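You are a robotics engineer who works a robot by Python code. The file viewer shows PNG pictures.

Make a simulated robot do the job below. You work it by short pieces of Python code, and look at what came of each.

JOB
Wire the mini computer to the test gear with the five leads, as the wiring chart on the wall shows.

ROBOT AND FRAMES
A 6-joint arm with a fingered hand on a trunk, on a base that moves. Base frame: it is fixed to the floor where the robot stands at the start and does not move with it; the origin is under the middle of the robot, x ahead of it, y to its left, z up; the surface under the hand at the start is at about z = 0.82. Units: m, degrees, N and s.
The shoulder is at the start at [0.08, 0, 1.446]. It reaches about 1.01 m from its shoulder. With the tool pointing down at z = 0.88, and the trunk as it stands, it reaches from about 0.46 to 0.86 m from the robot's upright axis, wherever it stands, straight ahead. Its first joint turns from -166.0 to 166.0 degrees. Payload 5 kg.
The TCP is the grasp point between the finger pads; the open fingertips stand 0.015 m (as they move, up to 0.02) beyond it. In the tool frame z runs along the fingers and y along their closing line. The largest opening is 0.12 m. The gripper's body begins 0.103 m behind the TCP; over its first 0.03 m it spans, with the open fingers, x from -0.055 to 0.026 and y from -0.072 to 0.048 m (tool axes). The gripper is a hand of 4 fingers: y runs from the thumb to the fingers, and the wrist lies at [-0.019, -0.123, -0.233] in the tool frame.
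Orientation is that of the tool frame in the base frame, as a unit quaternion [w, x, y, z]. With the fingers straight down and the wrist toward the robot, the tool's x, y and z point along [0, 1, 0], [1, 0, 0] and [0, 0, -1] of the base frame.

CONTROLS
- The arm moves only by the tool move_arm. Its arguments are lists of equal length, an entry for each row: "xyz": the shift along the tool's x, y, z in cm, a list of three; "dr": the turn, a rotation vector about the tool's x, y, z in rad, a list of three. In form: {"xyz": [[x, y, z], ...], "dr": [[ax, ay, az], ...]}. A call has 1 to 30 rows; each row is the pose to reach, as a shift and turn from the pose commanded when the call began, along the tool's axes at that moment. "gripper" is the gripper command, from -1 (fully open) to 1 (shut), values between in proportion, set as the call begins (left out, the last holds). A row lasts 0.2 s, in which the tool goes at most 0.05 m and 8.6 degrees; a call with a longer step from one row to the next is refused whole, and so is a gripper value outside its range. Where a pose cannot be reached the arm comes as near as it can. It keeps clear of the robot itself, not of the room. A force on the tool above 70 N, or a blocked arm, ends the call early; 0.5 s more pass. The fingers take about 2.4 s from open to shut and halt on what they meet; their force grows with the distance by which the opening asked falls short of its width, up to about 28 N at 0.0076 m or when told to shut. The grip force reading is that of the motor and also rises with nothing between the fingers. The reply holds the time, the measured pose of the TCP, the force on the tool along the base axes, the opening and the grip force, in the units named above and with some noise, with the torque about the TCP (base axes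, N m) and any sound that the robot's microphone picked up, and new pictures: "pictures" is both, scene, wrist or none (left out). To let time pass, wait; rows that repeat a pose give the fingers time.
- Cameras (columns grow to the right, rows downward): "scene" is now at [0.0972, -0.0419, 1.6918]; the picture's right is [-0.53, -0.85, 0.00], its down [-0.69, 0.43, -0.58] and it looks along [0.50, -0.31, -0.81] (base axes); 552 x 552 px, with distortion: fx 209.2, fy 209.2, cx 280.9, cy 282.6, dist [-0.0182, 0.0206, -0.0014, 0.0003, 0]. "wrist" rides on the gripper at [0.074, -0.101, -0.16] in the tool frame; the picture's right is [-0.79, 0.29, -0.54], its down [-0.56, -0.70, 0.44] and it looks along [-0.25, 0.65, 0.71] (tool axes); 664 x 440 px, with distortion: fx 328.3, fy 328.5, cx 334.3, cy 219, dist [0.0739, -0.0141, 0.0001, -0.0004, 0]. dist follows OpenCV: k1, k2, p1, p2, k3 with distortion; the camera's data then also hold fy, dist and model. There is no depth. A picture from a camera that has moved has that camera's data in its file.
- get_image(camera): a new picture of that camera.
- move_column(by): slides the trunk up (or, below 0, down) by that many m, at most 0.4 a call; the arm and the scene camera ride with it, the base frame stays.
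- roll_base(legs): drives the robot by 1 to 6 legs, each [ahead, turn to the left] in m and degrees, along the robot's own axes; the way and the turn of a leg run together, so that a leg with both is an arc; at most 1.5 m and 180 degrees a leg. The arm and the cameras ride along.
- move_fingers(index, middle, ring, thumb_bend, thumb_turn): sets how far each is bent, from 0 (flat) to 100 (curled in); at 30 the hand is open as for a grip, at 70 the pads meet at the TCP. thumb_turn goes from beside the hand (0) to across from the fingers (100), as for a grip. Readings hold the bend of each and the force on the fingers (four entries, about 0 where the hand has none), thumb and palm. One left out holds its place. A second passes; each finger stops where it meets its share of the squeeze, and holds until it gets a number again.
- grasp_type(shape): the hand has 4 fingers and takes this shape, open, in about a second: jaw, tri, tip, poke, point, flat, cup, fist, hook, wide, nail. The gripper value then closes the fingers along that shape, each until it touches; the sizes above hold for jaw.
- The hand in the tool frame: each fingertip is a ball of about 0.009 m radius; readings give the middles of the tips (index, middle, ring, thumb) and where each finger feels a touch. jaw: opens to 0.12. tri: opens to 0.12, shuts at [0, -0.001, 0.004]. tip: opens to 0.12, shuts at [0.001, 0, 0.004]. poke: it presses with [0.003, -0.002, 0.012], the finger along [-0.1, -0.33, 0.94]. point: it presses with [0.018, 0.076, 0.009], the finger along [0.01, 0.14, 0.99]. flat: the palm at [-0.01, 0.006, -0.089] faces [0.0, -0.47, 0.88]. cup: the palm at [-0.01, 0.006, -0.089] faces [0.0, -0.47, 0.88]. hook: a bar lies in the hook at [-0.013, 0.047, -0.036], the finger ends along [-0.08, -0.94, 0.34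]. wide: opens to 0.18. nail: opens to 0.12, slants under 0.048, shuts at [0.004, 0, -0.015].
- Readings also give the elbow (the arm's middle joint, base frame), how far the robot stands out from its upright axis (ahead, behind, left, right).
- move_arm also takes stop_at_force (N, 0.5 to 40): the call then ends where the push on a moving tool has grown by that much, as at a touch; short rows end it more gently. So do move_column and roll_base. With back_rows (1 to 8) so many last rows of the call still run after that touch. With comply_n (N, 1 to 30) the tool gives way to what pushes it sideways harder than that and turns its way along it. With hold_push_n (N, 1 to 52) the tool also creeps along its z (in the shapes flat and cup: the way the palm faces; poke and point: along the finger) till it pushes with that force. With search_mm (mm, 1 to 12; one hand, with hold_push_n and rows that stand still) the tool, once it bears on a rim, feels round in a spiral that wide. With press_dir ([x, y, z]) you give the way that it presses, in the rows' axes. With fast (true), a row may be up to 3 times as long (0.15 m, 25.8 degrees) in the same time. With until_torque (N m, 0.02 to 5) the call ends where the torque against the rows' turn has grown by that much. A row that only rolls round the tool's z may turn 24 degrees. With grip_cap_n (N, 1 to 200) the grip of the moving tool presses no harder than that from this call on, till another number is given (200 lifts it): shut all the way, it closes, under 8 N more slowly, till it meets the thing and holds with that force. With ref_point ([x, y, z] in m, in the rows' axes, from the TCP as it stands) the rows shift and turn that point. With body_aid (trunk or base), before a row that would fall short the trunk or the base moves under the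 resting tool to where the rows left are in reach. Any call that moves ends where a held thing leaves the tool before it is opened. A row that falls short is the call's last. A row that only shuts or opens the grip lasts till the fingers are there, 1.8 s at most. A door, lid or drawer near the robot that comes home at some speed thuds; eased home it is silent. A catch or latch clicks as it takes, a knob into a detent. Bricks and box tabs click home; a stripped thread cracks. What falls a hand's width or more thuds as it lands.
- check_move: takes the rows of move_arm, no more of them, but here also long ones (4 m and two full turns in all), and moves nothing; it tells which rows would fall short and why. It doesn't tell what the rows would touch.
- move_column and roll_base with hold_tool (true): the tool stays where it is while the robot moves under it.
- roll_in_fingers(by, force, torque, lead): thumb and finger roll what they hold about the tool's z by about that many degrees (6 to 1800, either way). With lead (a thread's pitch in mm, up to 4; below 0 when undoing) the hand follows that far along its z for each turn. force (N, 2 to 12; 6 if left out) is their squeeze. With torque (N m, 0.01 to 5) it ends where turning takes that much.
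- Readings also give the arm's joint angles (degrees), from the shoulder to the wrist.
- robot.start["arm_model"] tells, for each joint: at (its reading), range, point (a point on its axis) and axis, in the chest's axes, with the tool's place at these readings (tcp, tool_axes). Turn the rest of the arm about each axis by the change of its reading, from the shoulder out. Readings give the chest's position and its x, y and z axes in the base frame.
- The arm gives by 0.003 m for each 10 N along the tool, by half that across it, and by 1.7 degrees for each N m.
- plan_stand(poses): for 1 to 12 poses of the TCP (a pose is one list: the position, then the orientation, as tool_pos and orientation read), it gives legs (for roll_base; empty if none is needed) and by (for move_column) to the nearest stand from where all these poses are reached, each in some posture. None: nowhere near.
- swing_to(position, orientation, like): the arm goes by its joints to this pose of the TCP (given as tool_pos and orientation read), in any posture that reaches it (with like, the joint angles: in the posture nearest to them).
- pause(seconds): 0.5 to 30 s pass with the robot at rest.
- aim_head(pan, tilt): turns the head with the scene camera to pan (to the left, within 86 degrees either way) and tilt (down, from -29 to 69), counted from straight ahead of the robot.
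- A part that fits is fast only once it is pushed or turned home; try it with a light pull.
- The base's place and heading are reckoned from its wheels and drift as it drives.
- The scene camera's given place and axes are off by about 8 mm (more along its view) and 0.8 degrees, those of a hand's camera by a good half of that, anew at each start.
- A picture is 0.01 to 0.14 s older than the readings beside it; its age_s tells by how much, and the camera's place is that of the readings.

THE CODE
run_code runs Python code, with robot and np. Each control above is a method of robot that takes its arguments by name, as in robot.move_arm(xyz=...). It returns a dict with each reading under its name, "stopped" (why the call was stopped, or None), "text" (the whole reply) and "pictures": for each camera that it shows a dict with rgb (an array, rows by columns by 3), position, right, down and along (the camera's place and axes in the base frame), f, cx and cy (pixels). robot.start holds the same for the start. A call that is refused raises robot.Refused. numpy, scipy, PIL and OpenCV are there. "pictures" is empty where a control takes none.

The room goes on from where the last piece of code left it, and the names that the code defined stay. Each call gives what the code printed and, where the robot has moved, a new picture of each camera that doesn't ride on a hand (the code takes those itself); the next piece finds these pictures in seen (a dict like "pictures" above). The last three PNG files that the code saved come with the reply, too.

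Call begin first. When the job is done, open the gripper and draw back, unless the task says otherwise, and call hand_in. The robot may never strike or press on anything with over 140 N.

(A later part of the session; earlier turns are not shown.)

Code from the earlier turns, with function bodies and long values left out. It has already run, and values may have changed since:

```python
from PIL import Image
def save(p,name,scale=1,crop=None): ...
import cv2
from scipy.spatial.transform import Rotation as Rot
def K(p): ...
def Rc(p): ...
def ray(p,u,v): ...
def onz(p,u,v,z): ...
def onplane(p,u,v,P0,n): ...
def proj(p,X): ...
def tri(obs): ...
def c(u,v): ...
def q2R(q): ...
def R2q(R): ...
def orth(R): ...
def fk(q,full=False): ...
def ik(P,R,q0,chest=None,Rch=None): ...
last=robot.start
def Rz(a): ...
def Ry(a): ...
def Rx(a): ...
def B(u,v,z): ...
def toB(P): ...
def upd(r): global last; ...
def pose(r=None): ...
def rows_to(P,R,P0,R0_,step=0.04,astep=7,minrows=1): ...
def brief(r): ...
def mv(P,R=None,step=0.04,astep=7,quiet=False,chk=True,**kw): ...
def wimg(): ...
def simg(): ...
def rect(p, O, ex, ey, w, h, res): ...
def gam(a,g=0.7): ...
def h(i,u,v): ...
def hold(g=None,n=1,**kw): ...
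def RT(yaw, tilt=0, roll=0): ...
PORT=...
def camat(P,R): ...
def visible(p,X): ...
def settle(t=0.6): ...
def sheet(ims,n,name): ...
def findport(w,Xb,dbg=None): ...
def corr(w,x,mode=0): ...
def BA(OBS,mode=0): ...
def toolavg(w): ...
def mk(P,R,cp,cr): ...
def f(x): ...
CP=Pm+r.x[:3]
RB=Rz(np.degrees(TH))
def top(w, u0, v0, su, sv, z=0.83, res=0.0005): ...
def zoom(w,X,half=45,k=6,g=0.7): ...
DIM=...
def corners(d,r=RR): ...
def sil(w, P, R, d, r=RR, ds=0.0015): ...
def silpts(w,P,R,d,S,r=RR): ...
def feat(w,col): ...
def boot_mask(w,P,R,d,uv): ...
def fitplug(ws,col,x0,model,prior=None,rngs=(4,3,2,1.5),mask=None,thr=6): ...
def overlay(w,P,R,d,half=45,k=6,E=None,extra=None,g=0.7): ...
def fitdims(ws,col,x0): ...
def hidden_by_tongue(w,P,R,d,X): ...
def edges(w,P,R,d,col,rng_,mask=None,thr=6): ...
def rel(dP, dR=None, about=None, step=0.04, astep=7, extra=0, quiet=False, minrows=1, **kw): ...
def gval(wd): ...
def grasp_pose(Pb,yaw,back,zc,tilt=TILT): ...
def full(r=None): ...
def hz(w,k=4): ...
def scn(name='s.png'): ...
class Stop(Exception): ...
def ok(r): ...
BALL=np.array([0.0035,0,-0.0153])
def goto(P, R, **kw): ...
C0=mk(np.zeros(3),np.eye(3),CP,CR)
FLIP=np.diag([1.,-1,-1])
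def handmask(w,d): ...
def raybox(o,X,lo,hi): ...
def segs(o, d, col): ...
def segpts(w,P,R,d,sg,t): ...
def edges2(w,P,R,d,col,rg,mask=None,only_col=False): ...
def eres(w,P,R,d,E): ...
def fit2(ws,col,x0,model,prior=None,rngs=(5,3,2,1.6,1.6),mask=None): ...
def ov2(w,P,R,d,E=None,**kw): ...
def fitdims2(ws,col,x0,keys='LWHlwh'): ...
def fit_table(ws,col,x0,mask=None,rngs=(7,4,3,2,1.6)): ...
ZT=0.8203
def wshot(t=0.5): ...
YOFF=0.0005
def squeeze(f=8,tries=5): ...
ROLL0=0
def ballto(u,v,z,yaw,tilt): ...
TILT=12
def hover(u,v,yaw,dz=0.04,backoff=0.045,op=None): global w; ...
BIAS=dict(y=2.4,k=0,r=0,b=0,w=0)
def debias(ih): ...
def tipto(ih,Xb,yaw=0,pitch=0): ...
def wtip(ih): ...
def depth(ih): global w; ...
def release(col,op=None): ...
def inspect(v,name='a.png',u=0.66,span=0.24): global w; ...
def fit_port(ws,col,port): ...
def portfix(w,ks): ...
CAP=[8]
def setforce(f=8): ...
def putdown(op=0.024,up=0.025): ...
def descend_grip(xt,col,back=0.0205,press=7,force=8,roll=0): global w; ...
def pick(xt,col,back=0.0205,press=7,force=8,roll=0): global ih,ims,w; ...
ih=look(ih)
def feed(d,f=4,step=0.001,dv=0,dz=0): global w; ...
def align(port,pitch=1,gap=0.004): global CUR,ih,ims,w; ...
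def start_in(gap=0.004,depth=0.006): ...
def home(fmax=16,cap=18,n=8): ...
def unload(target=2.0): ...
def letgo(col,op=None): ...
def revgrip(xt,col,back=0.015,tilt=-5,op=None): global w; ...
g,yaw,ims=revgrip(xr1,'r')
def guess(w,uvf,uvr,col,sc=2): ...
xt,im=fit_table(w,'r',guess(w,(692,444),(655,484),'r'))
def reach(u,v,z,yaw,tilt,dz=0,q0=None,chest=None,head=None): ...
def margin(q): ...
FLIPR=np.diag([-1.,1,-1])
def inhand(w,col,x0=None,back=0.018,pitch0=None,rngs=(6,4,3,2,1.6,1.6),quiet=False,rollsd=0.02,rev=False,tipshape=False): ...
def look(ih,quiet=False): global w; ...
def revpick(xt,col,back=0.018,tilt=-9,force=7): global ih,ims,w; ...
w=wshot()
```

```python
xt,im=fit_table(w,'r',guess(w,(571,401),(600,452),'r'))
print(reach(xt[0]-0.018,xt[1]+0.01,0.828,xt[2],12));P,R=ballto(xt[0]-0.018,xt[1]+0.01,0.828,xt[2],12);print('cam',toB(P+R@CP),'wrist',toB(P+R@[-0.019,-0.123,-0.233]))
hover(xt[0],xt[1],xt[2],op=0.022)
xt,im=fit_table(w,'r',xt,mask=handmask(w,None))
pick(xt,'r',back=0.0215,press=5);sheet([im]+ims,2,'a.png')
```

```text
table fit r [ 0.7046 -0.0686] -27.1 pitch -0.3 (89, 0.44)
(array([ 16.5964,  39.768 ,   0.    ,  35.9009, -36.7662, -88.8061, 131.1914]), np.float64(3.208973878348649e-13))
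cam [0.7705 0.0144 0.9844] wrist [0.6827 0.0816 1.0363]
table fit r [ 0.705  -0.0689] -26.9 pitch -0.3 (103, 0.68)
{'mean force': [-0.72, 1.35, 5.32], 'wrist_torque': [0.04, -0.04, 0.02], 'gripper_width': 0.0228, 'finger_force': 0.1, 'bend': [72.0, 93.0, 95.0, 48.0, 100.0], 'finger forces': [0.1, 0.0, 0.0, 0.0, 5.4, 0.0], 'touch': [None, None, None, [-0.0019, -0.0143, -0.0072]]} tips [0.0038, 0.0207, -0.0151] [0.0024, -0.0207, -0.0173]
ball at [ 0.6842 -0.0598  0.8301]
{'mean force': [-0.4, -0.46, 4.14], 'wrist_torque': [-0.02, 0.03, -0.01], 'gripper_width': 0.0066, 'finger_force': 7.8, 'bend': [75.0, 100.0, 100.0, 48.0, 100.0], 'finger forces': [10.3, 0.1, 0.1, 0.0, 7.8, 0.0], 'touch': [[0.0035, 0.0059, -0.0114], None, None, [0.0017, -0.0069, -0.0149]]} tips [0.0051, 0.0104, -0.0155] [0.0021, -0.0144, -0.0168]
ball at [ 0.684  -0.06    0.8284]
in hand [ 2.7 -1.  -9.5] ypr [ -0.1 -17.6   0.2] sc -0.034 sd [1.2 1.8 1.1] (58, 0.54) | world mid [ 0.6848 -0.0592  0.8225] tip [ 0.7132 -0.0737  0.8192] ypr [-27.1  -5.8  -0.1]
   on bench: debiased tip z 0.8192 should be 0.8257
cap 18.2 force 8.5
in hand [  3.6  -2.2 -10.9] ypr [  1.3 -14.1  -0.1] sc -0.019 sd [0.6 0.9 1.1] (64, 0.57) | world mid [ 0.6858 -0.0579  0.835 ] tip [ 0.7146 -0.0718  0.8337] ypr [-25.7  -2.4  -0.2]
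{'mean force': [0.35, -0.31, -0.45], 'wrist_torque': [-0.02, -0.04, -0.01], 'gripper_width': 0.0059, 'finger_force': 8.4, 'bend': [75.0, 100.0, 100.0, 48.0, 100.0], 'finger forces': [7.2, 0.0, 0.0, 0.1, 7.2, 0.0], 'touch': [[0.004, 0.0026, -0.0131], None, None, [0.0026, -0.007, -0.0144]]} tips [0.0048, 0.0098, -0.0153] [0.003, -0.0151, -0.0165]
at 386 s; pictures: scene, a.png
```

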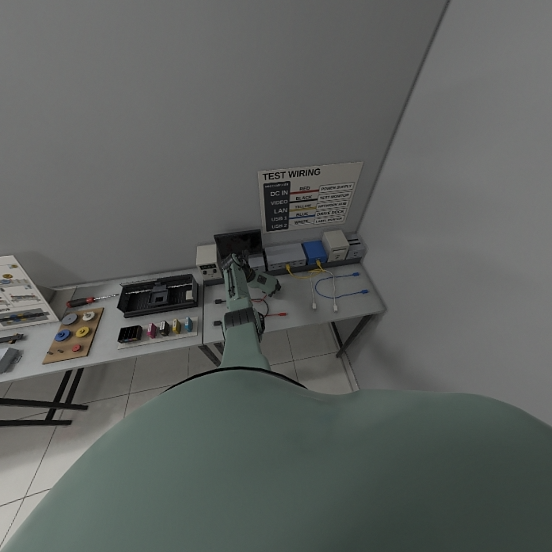

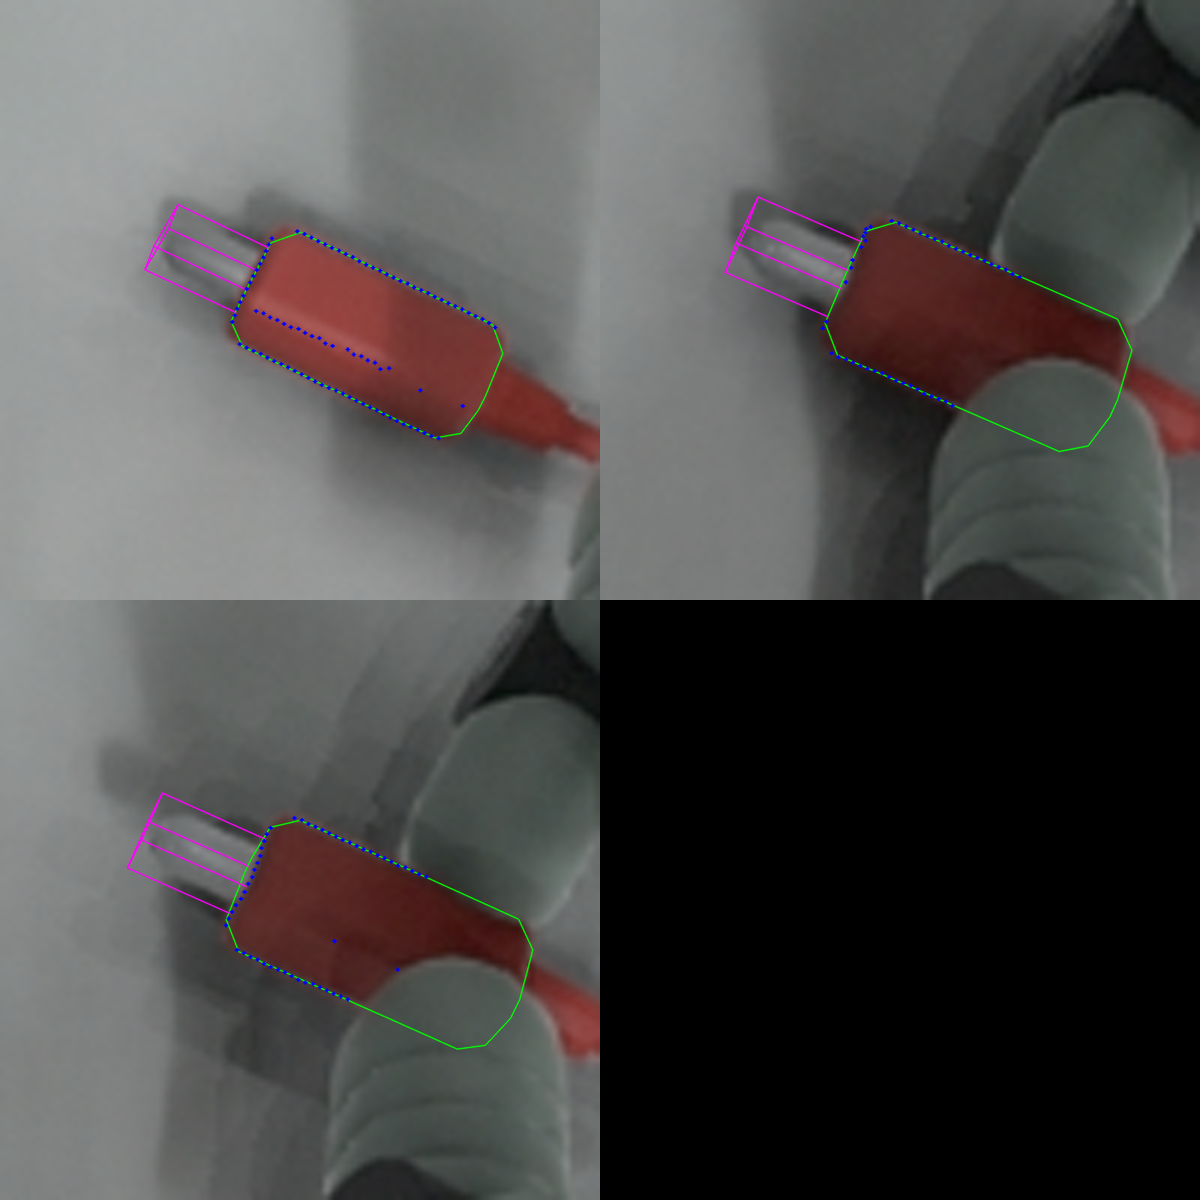

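```python
YOFF=0.0002
def inhand(w,col,x0=None,back=0.018,pitch0=None,rngs=(6,4,3,2,1.6,1.6),quiet=False,rollsd=0.02,rev=False,hist=None,pitchsd=0.3):
    d=DIM[col];c_=dict(C0,rgb=w['rgb']);hist=(hist or [])[-3:]+[w['tips']];tp=np.mean(hist,0)
    ti,tt=tp[0],tp[3];mid=(ti+tt)/2;e=(ti-tt)/np.linalg.norm(ti-tt)
    mid=mid+[0,YOFF,0];F0=FLIPR if rev else FLIP
    if pitch0 is None: pitch0=-np.radians(TILT) if x0 is None else x0[4]
    def model(x,i=0):
        R=F0@Rot.from_euler('YZX',[-x[4],x[3],x[5]]).as_matrix()
        P=x[:3]+R[:,0]*back
        return CP+(P-CP)*(1+x[6]),R,d
    if x0 is None: x0=np.r_[mid+[-0.001,0,0.003],np.arcsin(e[0])*.7,pitch0,0,0]
    def prior(x):
        _,R,_=model(x)
        return np.r_[(mid-x[:3])@R[:,1]/0.0002,(e@R[:,0])/0.06,(x[5]-ROLL0)/rollsd,(x[4]-pitch0)/pitchsd,x[6]/0.03]
    m=handmask(w,d)
    if mid[2]>-0.005:
        uv=proj(C0,[tt,tt+[0,-0.008,-0.022],tt+[0,-0.02,-0.05]]).round().astype(int)
        cv2.line(m,tuple(uv[0]),tuple(uv[1]),1,48);cv2.line(m,tuple(uv[1]),tuple(uv[2]),1,56)
    x,cov,q,E=fit2([c_],col,x0,model,prior,rngs=rngs,mask=m)
    P,R,_=model(x);im=ov2(c_,P,R,d,half=50,k=6,E=E[0]);P=x[:3]+R[:,0]*back;tip=P+R[:,0]*d['l'];sd=np.sqrt(np.diag(cov))
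    Rw=RB.T@w['R']@R;ypr=Rot.from_matrix(Rw).as_euler('ZYX',degrees=True)*[1,-1,1]
    if not quiet: print('in hand',(x[:3]*1000).round(1),'ypr',np.degrees(x[3:6]).round(1),'e',np.degrees(e[0]).round(1),'sc',x[6].round(3),'sd',np.degrees(sd[3:6]).round(1),q,'| world mid',toB(w['P']+w['R']@x[:3]),'tip',toB(w['P']+w['R']@tip),'ypr',ypr.round(1))
    return dict(x=x,P=P,R=R,tip=tip,im=im,col=col,back=back,rev=rev,hist=hist,w=w)
def look(ih,quiet=False):
    global w
    w=wshot();return inhand(w,ih['col'],ih['x'],back=ih['back'],quiet=quiet,rev=ih.get('rev',False),hist=ih.get('hist'))
ih=look(ih);ims=[]
ok(rel(B(-0.01,0,0.05),step=0.012,quiet=True))
ok(mv(*tipto(ih,[0.69,0.06,0.91],0),step=0.02,astep=6,quiet=True));ih=look(ih);ims.append(ih['im'])
ok(mv(*tipto(ih,[0.69,0.20,0.895],0),step=0.02,astep=6,quiet=True));ih=look(ih);ims.append(ih['im']);print(portfix(w,['psu']))
sheet(ims,2,'a.png');save(w,'b.png',2);s=scn()
```

```text
in hand [  3.9  -2.5 -11.5] ypr [  1.7 -13.8   0.2] e 4.1 sc -0.014 sd [0.6 1.  1.1] (61, 0.56) | world mid [ 0.6861 -0.0576  0.8356] tip [ 0.715  -0.0714  0.8344] ypr [-25.4  -2.1   0.1]
in hand [  3.1  -2.5 -11.6] ypr [  3.4 -15.9  -0.1] e 5.5 sc -0.007 sd [1.2 1.9 1.1] (69, 0.81) | world mid [0.6569 0.0574 0.9091] tip [0.6888 0.0582 0.908 ] ypr [ 1.5 -1.9 -0.3]
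in hand [  3.1  -2.5 -11.6] ypr [  3.1 -16.8  -0. ] e 6.0 sc -0.017 sd [1.1 1.7 1.1] (71, 0.86) | world mid [0.6568 0.2009 0.8955] tip [0.6888 0.2008 0.8948] ypr [-0.2 -1.2  0.3]
{'psu': array([-0.7, -0.9])}
at 392 s; pictures: scene, a.png, b.png, s.png
```

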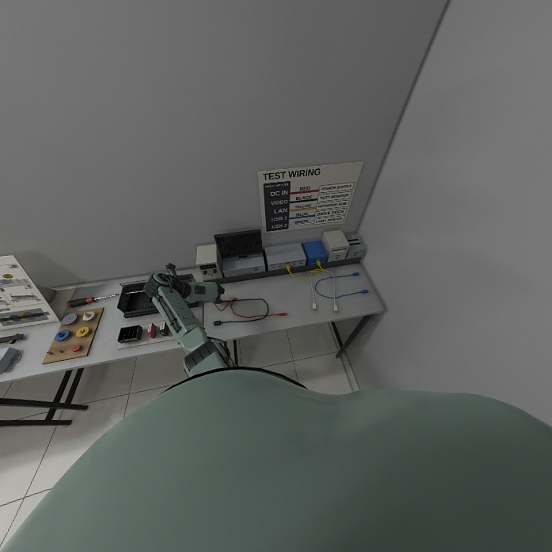

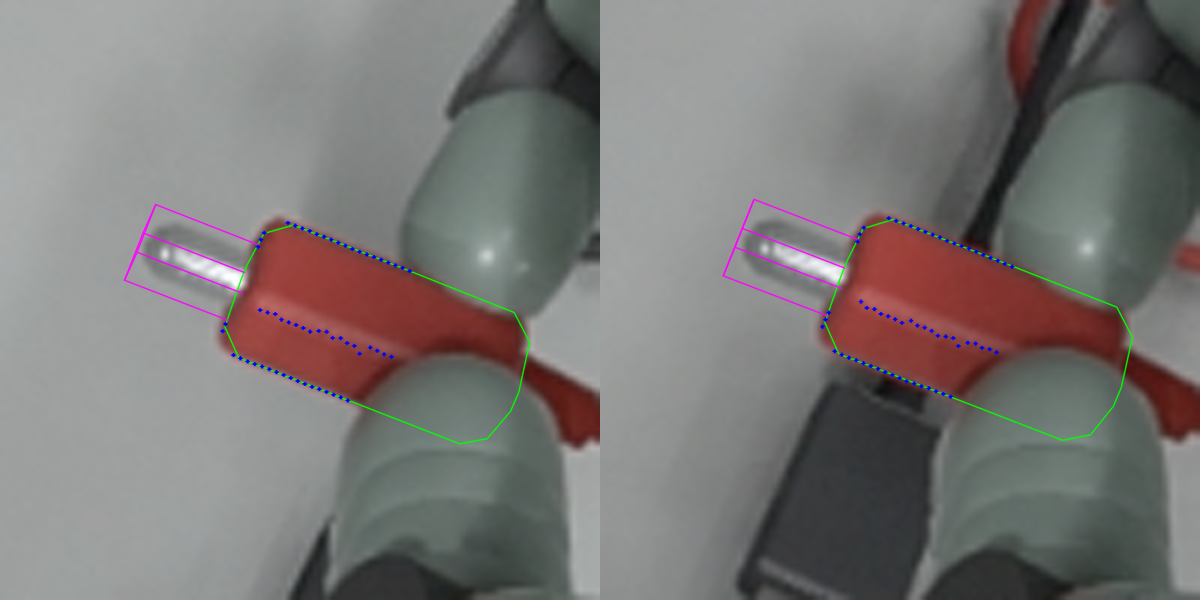

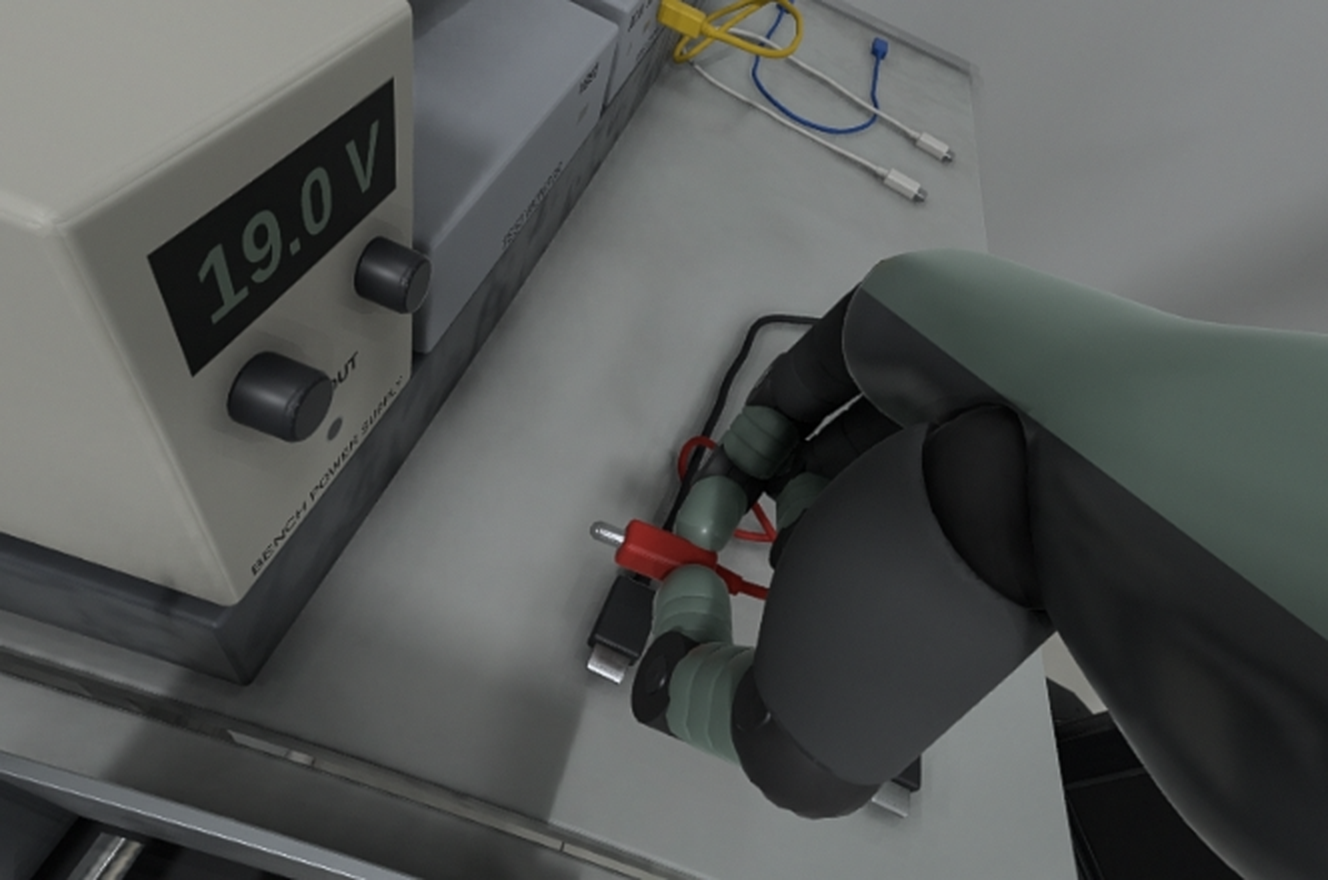

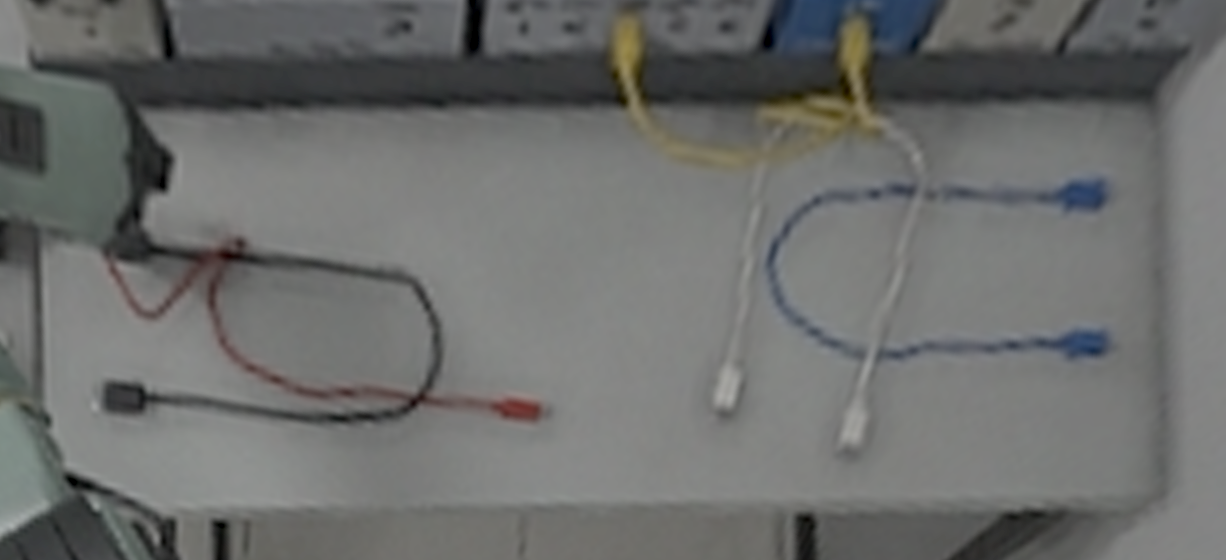

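```python
BIAS['r']=2.5
PORT['psu']=np.array([0.7624,0.2008,0.8945])
align('psu',pitch=0)
okin=start_in(0.004,0.005);print(okin)
sheet(ims,2,'a.png');save(w,'b.png',2)
```

```text
final q [ -5.  57.   0.  12. -39. -81. 136.] 2.0 final cam [0.7821 0.2989 1.0561]
Traceback (most recent call last):
  File "code58", line 4, in <module>
    align('psu',pitch=0)
    ~~~~~^^^^^^^^^^^^^^^
  File "code46", line 14, in align
    if e>1: raise Stop('reach')
            ^^^^^^^^^^^^^^^^^^^
Stop: reach
at 392 s; pictures: none, as the robot has not moved
```

```python
r=upd(robot.move_column(by=-0.06,hold_tool=True));brief(r)
ih=look(ih);print(portfix(w,['psu']))
align('psu',pitch=0)
okin=start_in(0.004,0.005);print(okin)
sheet(ims,2,'a.png');save(w,'b.png',2)
```

```text
t 393.7 B [0.6571 0.1995 0.8855] F [ 0.  -0.9 -0.2] w 0.0053 ff 8.2 q [-8.7, 32.0, 0.0, 71.9, -40.8, -109.3, 116.7] 
   >> touch: [[0.0039, 0.0037, -0.0129], -, -, [0.003, -0.0071, -0.0146]]
in hand [  3.8  -2.6 -11.8] ypr [  2.5 -15.    0.2] e 5.5 sc -0.01 sd [0.5 0.7 1.1] (83, 0.99) | world mid [0.6577 0.2013 0.8973] tip [0.6897 0.2008 0.8976] ypr [-0.8  0.5  0.4]
{'psu': array([0.8, 1.7])}
final q [ -5.  50.   0.  37. -38. -97. 123.] 0.0 final cam [0.7855 0.2996 1.0543]
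in hand [  3.7  -2.7 -11.8] ypr [  3.6 -13.3  -0. ] e 5.4 sc -0.0 sd [1.4 2.2 1.1] (70, 1.01) | world mid [0.7132 0.2013 0.8944] tip [0.7452 0.2012 0.8944] ypr [-0.3 -0.  -0.2]
tip err [-4.6  0.4 -0.4]
feed 4.0 F [0.3 0.1 0.2] T [-0.03 -0.   -0.02] ff [7.5, 0.0, 0.0, 0.0, 7.6, 0.0] tip [ 1.  -1.  -0.1] []
feed 2.5 F [-2.2  0.1  0.7] T [-0.06 -0.02 -0.02] ff [10.1, 0.0, 0.0, 0.0, 10.4, 0.0] tip [2.6 0.7 0.4] []
feed 2.5 F [-3.1  0.3  0.7] T [-0.01 -0.08  0.04] ff [15.8, 0.0, 0.1, 0.0, 16.5, 0.0] tip [ 3.8 -0.4 -0.3] []
True
at 404 s; pictures: scene, a.png, b.png
```

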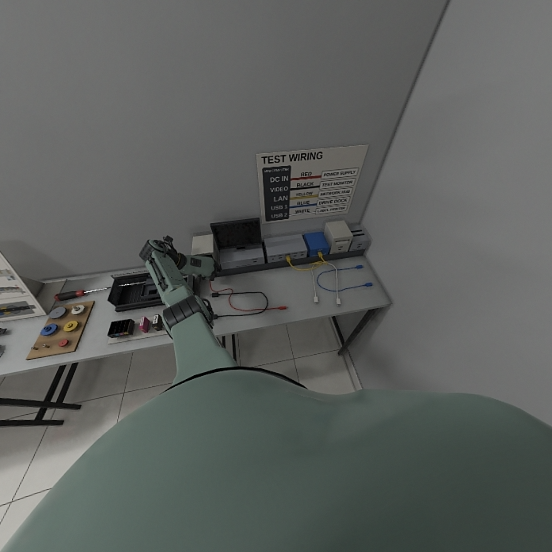

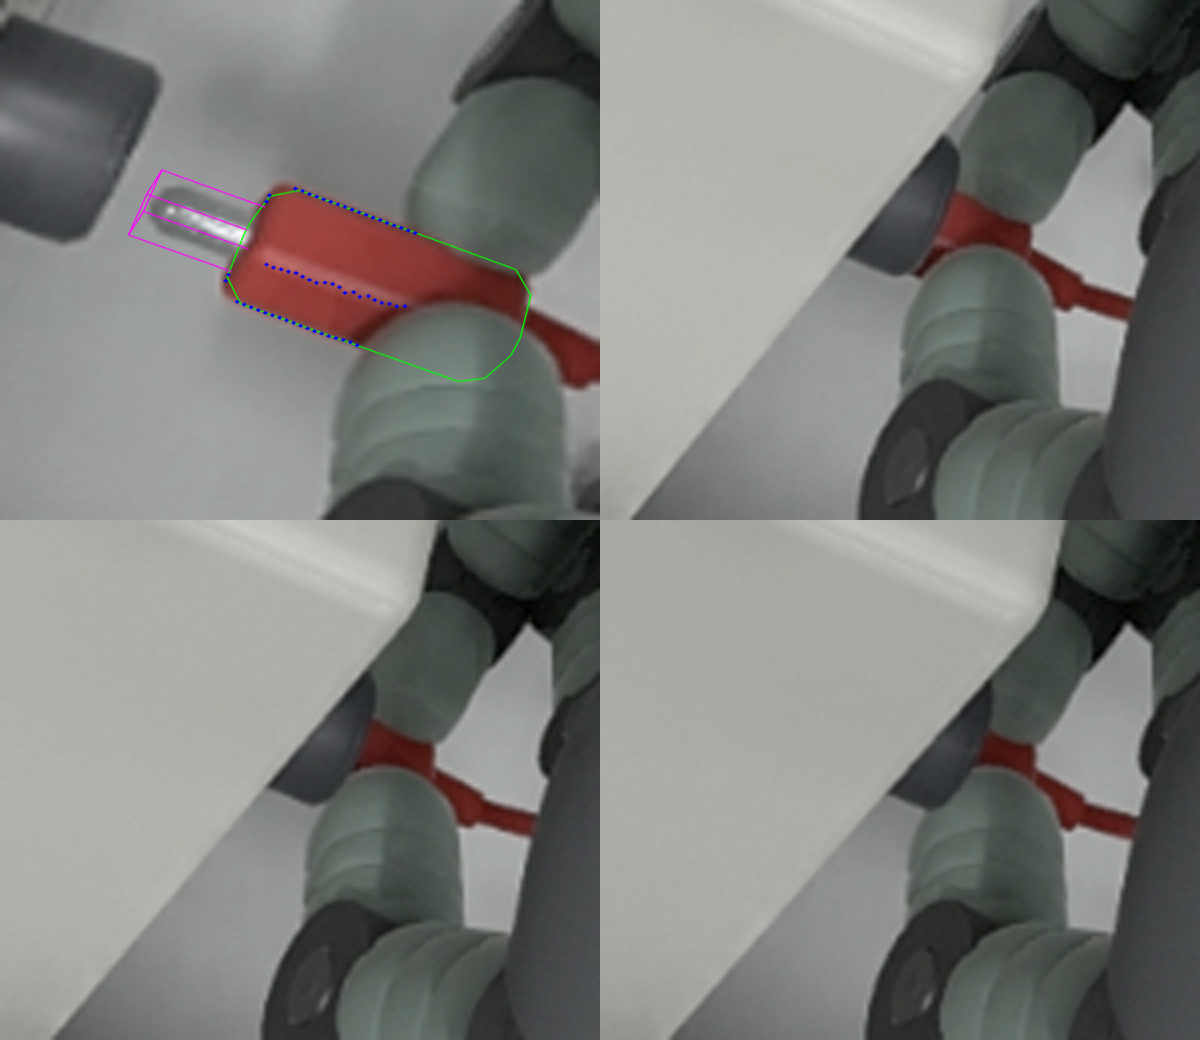

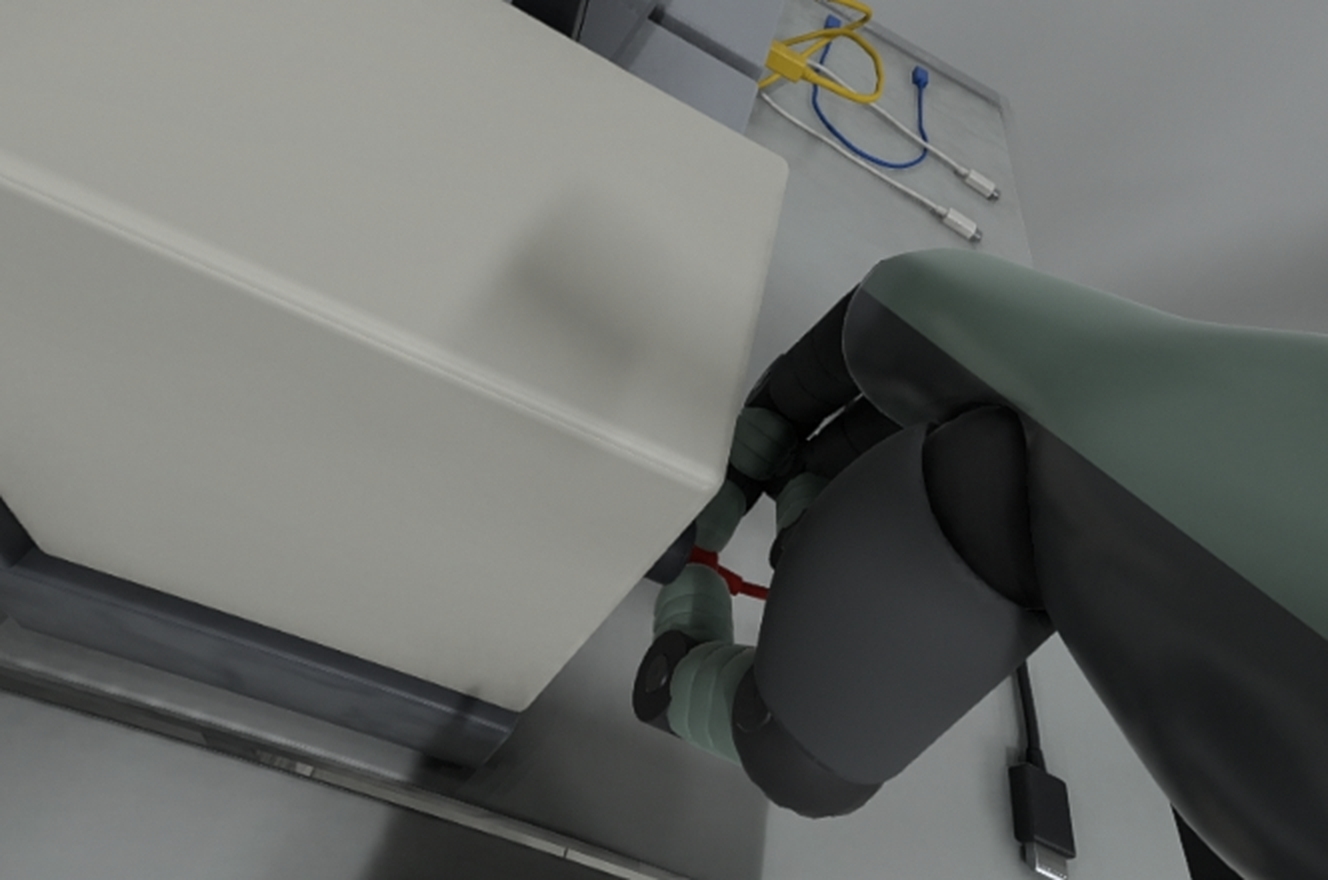

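```python
ims=[];sn=home(fmax=14,cap=16,n=6);print(sn,last['touch']);sheet(ims,1,'a.png')
```

```text
feed 2.0 F [-6.2 -0.4  0.7] T [-0.02 -0.12  0.05] ff [15.0, 0.0, 0.1, 0.0, 14.9, 0.1] tip [ 5.   0.  -1.3] []
feed 2.0 F [-7.6 -0.7  0.4] T [ 0.01 -0.13  0.03] ff [14.3, 0.0, 0.1, 0.0, 14.2, 0.0] tip [ 5.9 -0.   0.5] []
feed 2.0 F [-10.5  -0.3   0.7] T [-0.01 -0.17  0.02] ff [14.3, 0.0, 0.0, 0.0, 15.0, 0.0] tip [ 7.3 -0.1  0.4] []
feed 2.0 F [-10.5   0.8   1.5] T [-0.01 -0.14  0.03] ff [14.2, 0.1, 0.0, 0.0, 15.4, 0.0] tip [10.4 -0.2 -0.1] []
feed 2.0 F [-9.9  0.6  0.9] T [ 0.   -0.14  0.02] ff [14.5, 0.0, 0.0, 0.0, 14.2, 0.0] tip [12.5  0.7 -0.3] ['heard: snap']
feed 1.5 F [-12.9   0.6   1.9] T [ 0.02 -0.19 -0.01] ff [14.5, 0.1, 0.0, 0.0, 14.8, 0.1] tip [12.9  0.2  0.7] []
True [[0.005, 0.0037, -0.0141], None, None, [0.0017, -0.0069, -0.0136]]
at 412 s; pictures: scene, a.png
```

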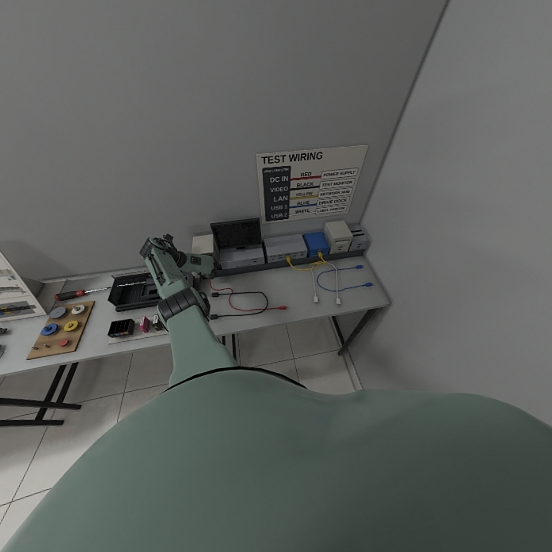

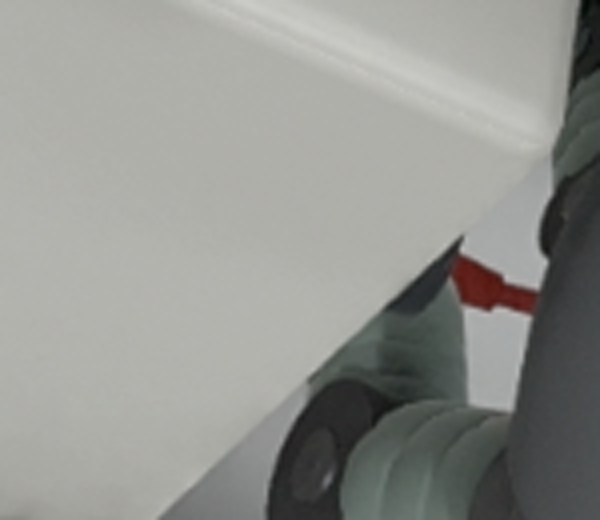

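```python
unload();release('r',0.022)
ok(rel(B(-0.02,0,0.004),step=0.007,stop_at_force=4,quiet=True));ok(rel(B(-0.02,0,0.02),step=0.01,stop_at_force=4,quiet=True))
r=upd(robot.move_column(by=0.06,hold_tool=True))
ok(mv(*ballto(0.66,0.13,0.93,45,18),quiet=True));w=wshot();save(w,'a.png',2);sheet([fit_port([w],'r','psu')],1,'b.png')
ok(mv(*ballto(0.55,-0.16,0.89,60,10),quiet=True));w=wshot();save(w,'c.png',2);s=scn('s.png');Image.open('s.png').save('b2.png')
a=np.array(Image.open('b.png'));b=np.array(Image.open('s.png'));Image.fromarray(np.hstack([a[:560],b[:560]])).save('b.png')
import os;os.remove('s.png');os.remove('b2.png')
```

```text
feed -4.0 F [-4.2  1.4  0.8] T [-0.08 -0.06  0.05] ff [16.0, 0.0, 0.2, 0.0, 15.0, 0.0] tip [12.1  0.1 -0.3] []
feed -2.8 F [1.  0.9 0.2] T [-0.02  0.01 -0.01] ff [10.0, 0.0, 0.0, 0.0, 8.2, 0.1] tip [10.7  1.1  0.8] []
feed -1.0 F [ 3.8  1.5 -0.1] T [-0.03  0.07  0.01] ff [15.2, 0.1, 0.0, 0.0, 14.6, 0.0] tip [10.7  1.   0.4] []
{'mean force': [0.42, -0.01, -0.07], 'wrist_torque': [0.0, -0.01, 0.01], 'gripper_width': 0.0234, 'finger_force': 0.1, 'bend': [72.0, 93.0, 95.0, 48.0, 100.0], 'finger forces': [0.0, 0.1, 0.0, 0.0, 0.0, 0.0]} tips [0.0039, 0.0215, -0.0149] [0.0036, -0.0212, -0.0168]
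psu gap mm 1.5 [0.4 0.7] [ 0.6 -3.3  0.8] (78, 1.08)
at 429 s; pictures: scene, a.png, c.png, b.png
```

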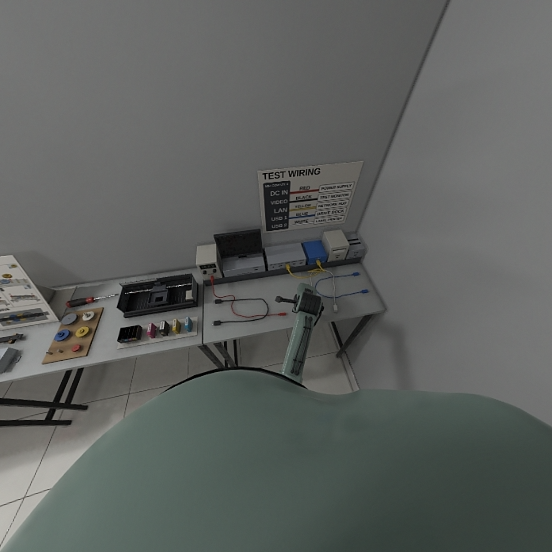

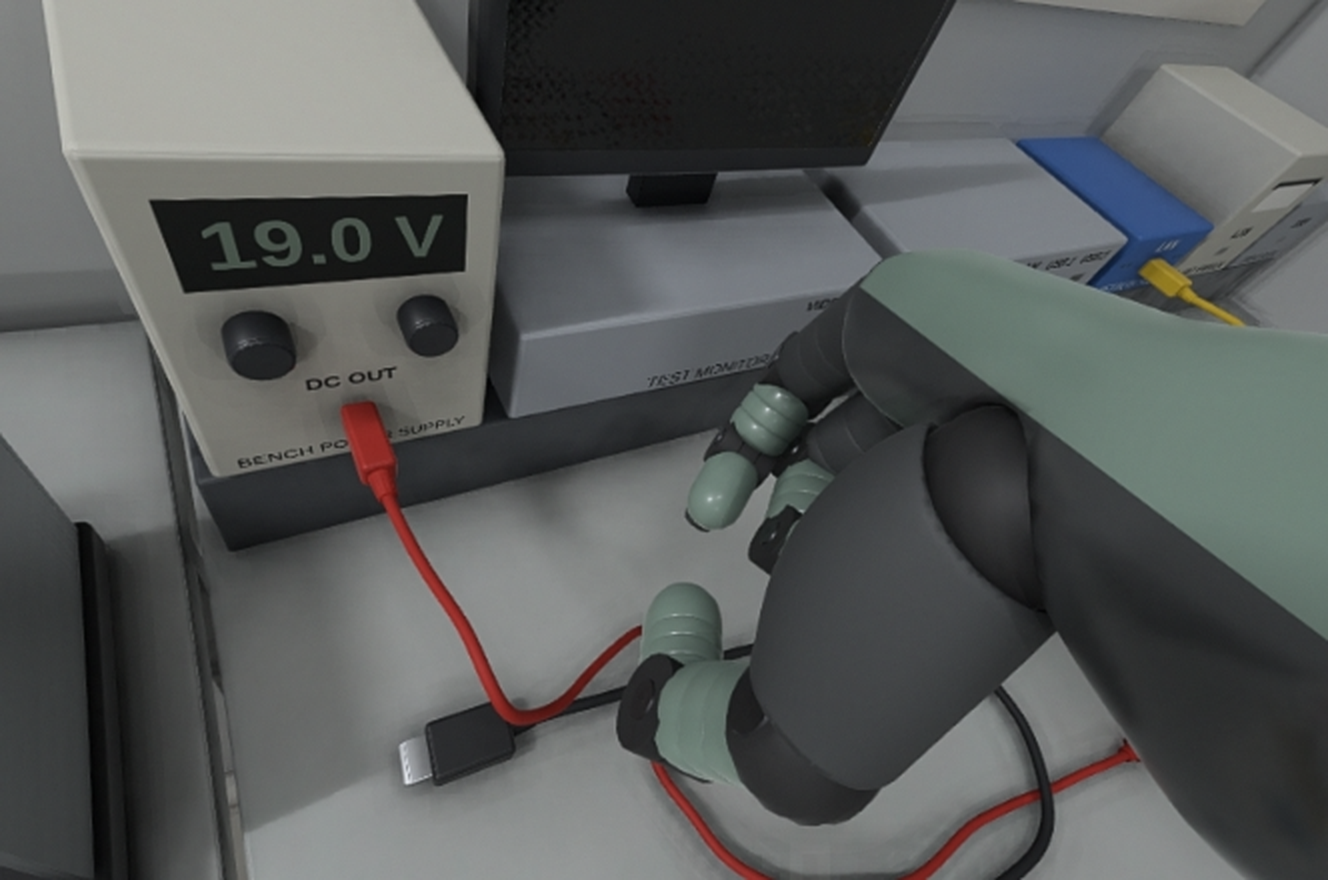

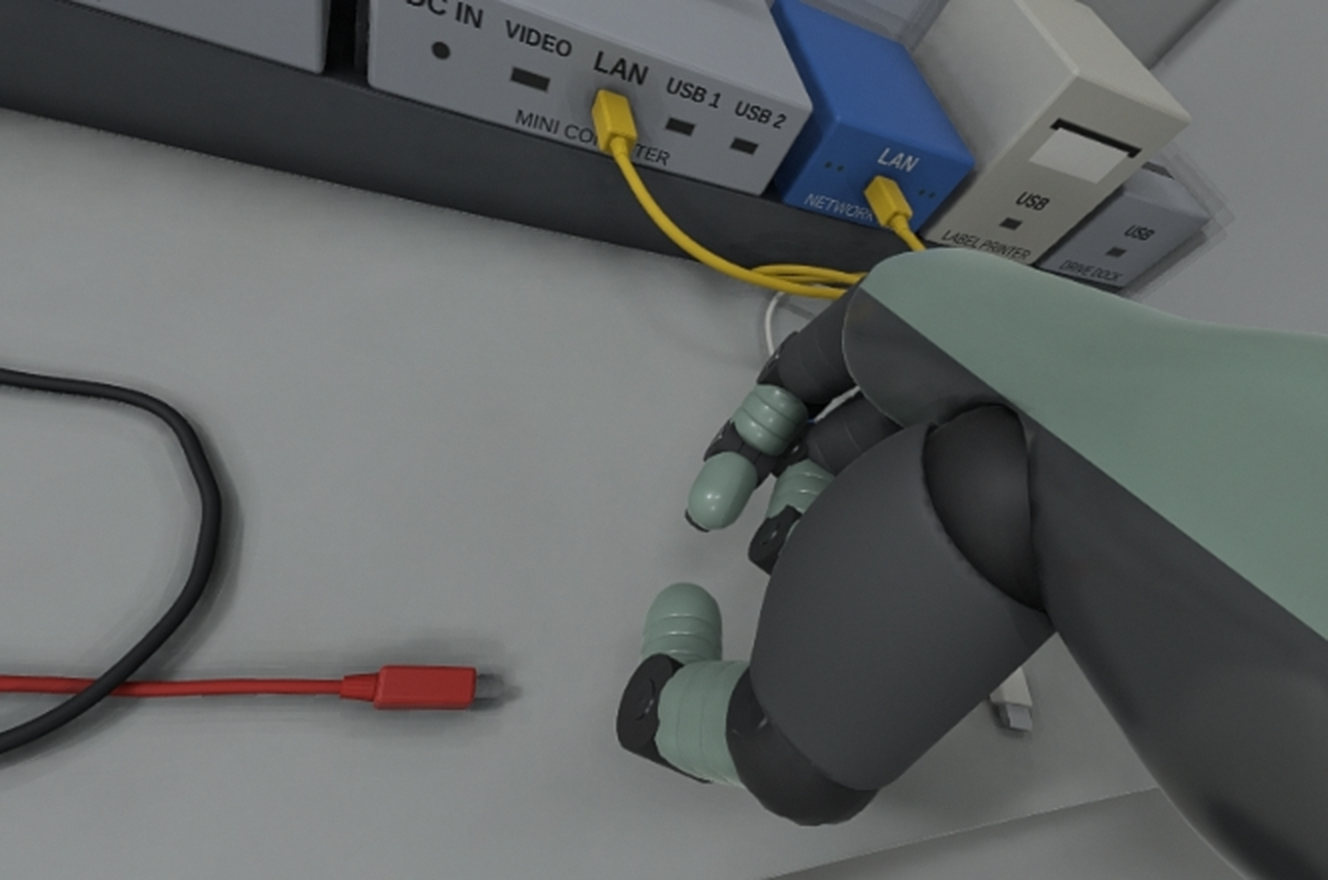

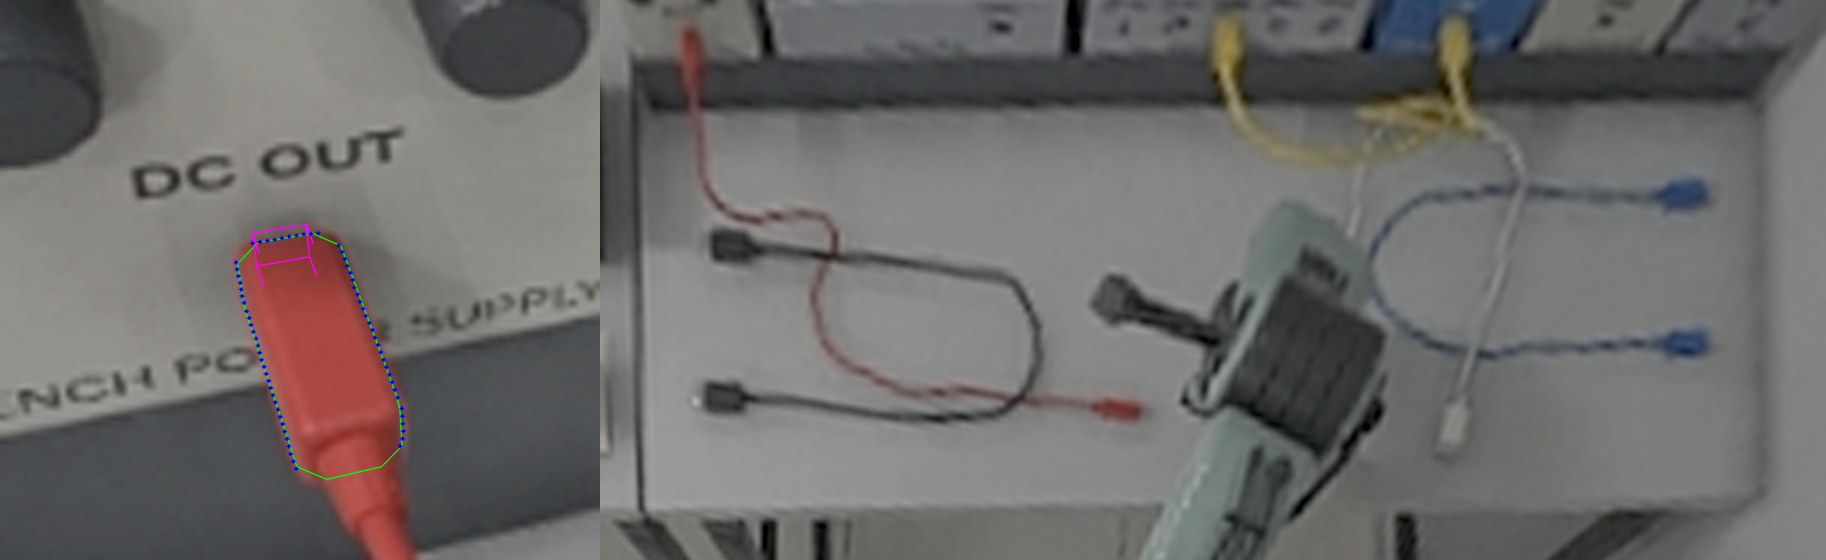

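```python
def unload(target=0.8):
    for i in range(6):
        F=toB(last['mean force'])[0]
        if F>target-1.3: break
        feed(-min(0.004,max(0.0008,(target-F)*0.0004)),20)
xt,im=fit_table(w,'r',guess(w,(474,686),(380,686),'r'))
g,yaw,ims=revgrip(xt,'r',tilt=-3)
for u,v,y in [(0.555,-0.125,yaw+25),(0.60,-0.14,yaw+60),(0.645,-0.125,yaw+90),(0.675,-0.095,yaw+105)]:
    ok(mv(*ballto(u,v,ZT+0.018,y,-3),step=0.01,astep=5,stop_at_force=4,quiet=True))
w=wshot();save(w,'a.png',2);full()
putdown(0.022,0.045)
ok(mv(*ballto(0.63,-0.08,0.885,90,5),quiet=True));s=scn();ok(mv(*ballto(0.625,-0.09,0.875,10,12),quiet=True));w=wshot();save(w,'b.png',2)
```

```text
table fit r [ 0.5365 -0.1104] -96.8 pitch -0.5 (123, 2.39)
ball at [ 0.5399 -0.0952  0.8297]
{'mean force': [0.0, 0.33, 0.14], 'wrist_torque': [0.03, 0.01, -0.01], 'gripper_width': 0.0064, 'finger_force': 5.6, 'bend': [75.0, 100.0, 100.0, 48.0, 100.0], 'finger forces': [4.6, 0.1, 0.1, 0.1, 4.6, 0.0], 'touch': [[0.0051, 0.0038, -0.0146], None, None, [0.003, -0.0076, -0.0161]]} tips [0.0049, 0.0114, -0.0149] [0.003, -0.015, -0.0168]
Traceback (most recent call last):
  File "code62", line 10, in <module>
    ok(mv(*ballto(u,v,ZT+0.018,y,-3),step=0.01,astep=5,stop_at_force=4,quiet=True))
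       ~~^^^^^^^^^^^^^^^^^^^^^^^^^^^^^^^^^^^^^^^^^^^^^^^^^^^^^^^^^^^^^^^^^^^^^^^^^
  File "code4", line 41, in mv
    if e>2: raise Exception(f'IK fail on path at {toB(P0+R0_@np.array(a)/100)} q={q} e={e}')
            ^^^^^^^^^^^^^^^^^^^^^^^^^^^^^^^^^^^^^^^^^^^^^^^^^^^^^^^^^^^^^^^^^^^^^^^^^^^^^^^^
Exception: IK fail on path at [ 0.661  -0.1132  0.8225] q=[  45.6606   53.6708    0.       11.9199   35.207   -81.0482 -124.9433] e=2.433758803820883
at 446 s; pictures: scene
```

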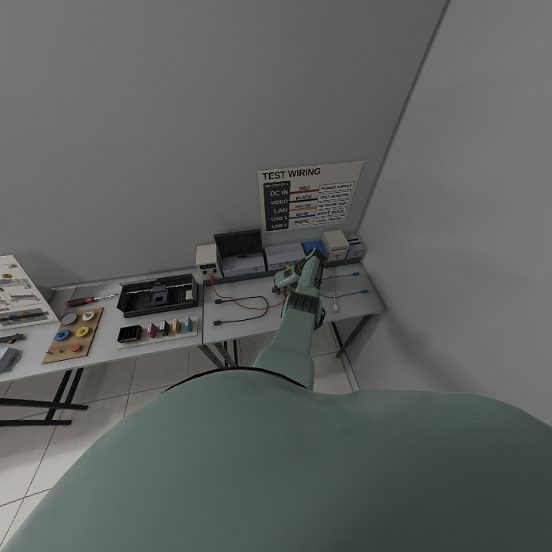

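```python
ok(mv(*ballto(0.66,-0.08,ZT+0.018,180,-5),step=0.01,astep=5,stop_at_force=4,quiet=True))
w=wshot();save(w,'a.png',2);full()
putdown(0.022,0.045)
ok(mv(*ballto(0.63,-0.08,0.885,90,5),quiet=True));ok(mv(*ballto(0.615,-0.09,0.875,10,12),quiet=True));w=wshot();save(w,'b.png',2);s=scn()
```

```text
{'mean force': [0.16, 0.0, -0.18], 'wrist_torque': [0.03, 0.0, -0.01], 'gripper_width': 0.0069, 'finger_force': 6.2, 'bend': [75.0, 100.0, 100.0, 48.0, 100.0], 'finger forces': [4.5, 0.0, 0.0, 0.0, 4.6, 0.0], 'touch': [[0.0047, 0.0035, -0.0144], None, None, [0.0022, -0.0071, -0.0159]]} tips [0.0046, 0.0109, -0.0151] [0.0034, -0.0153, -0.0169]
at 464 s; pictures: scene, a.png, b.png, s.png
```

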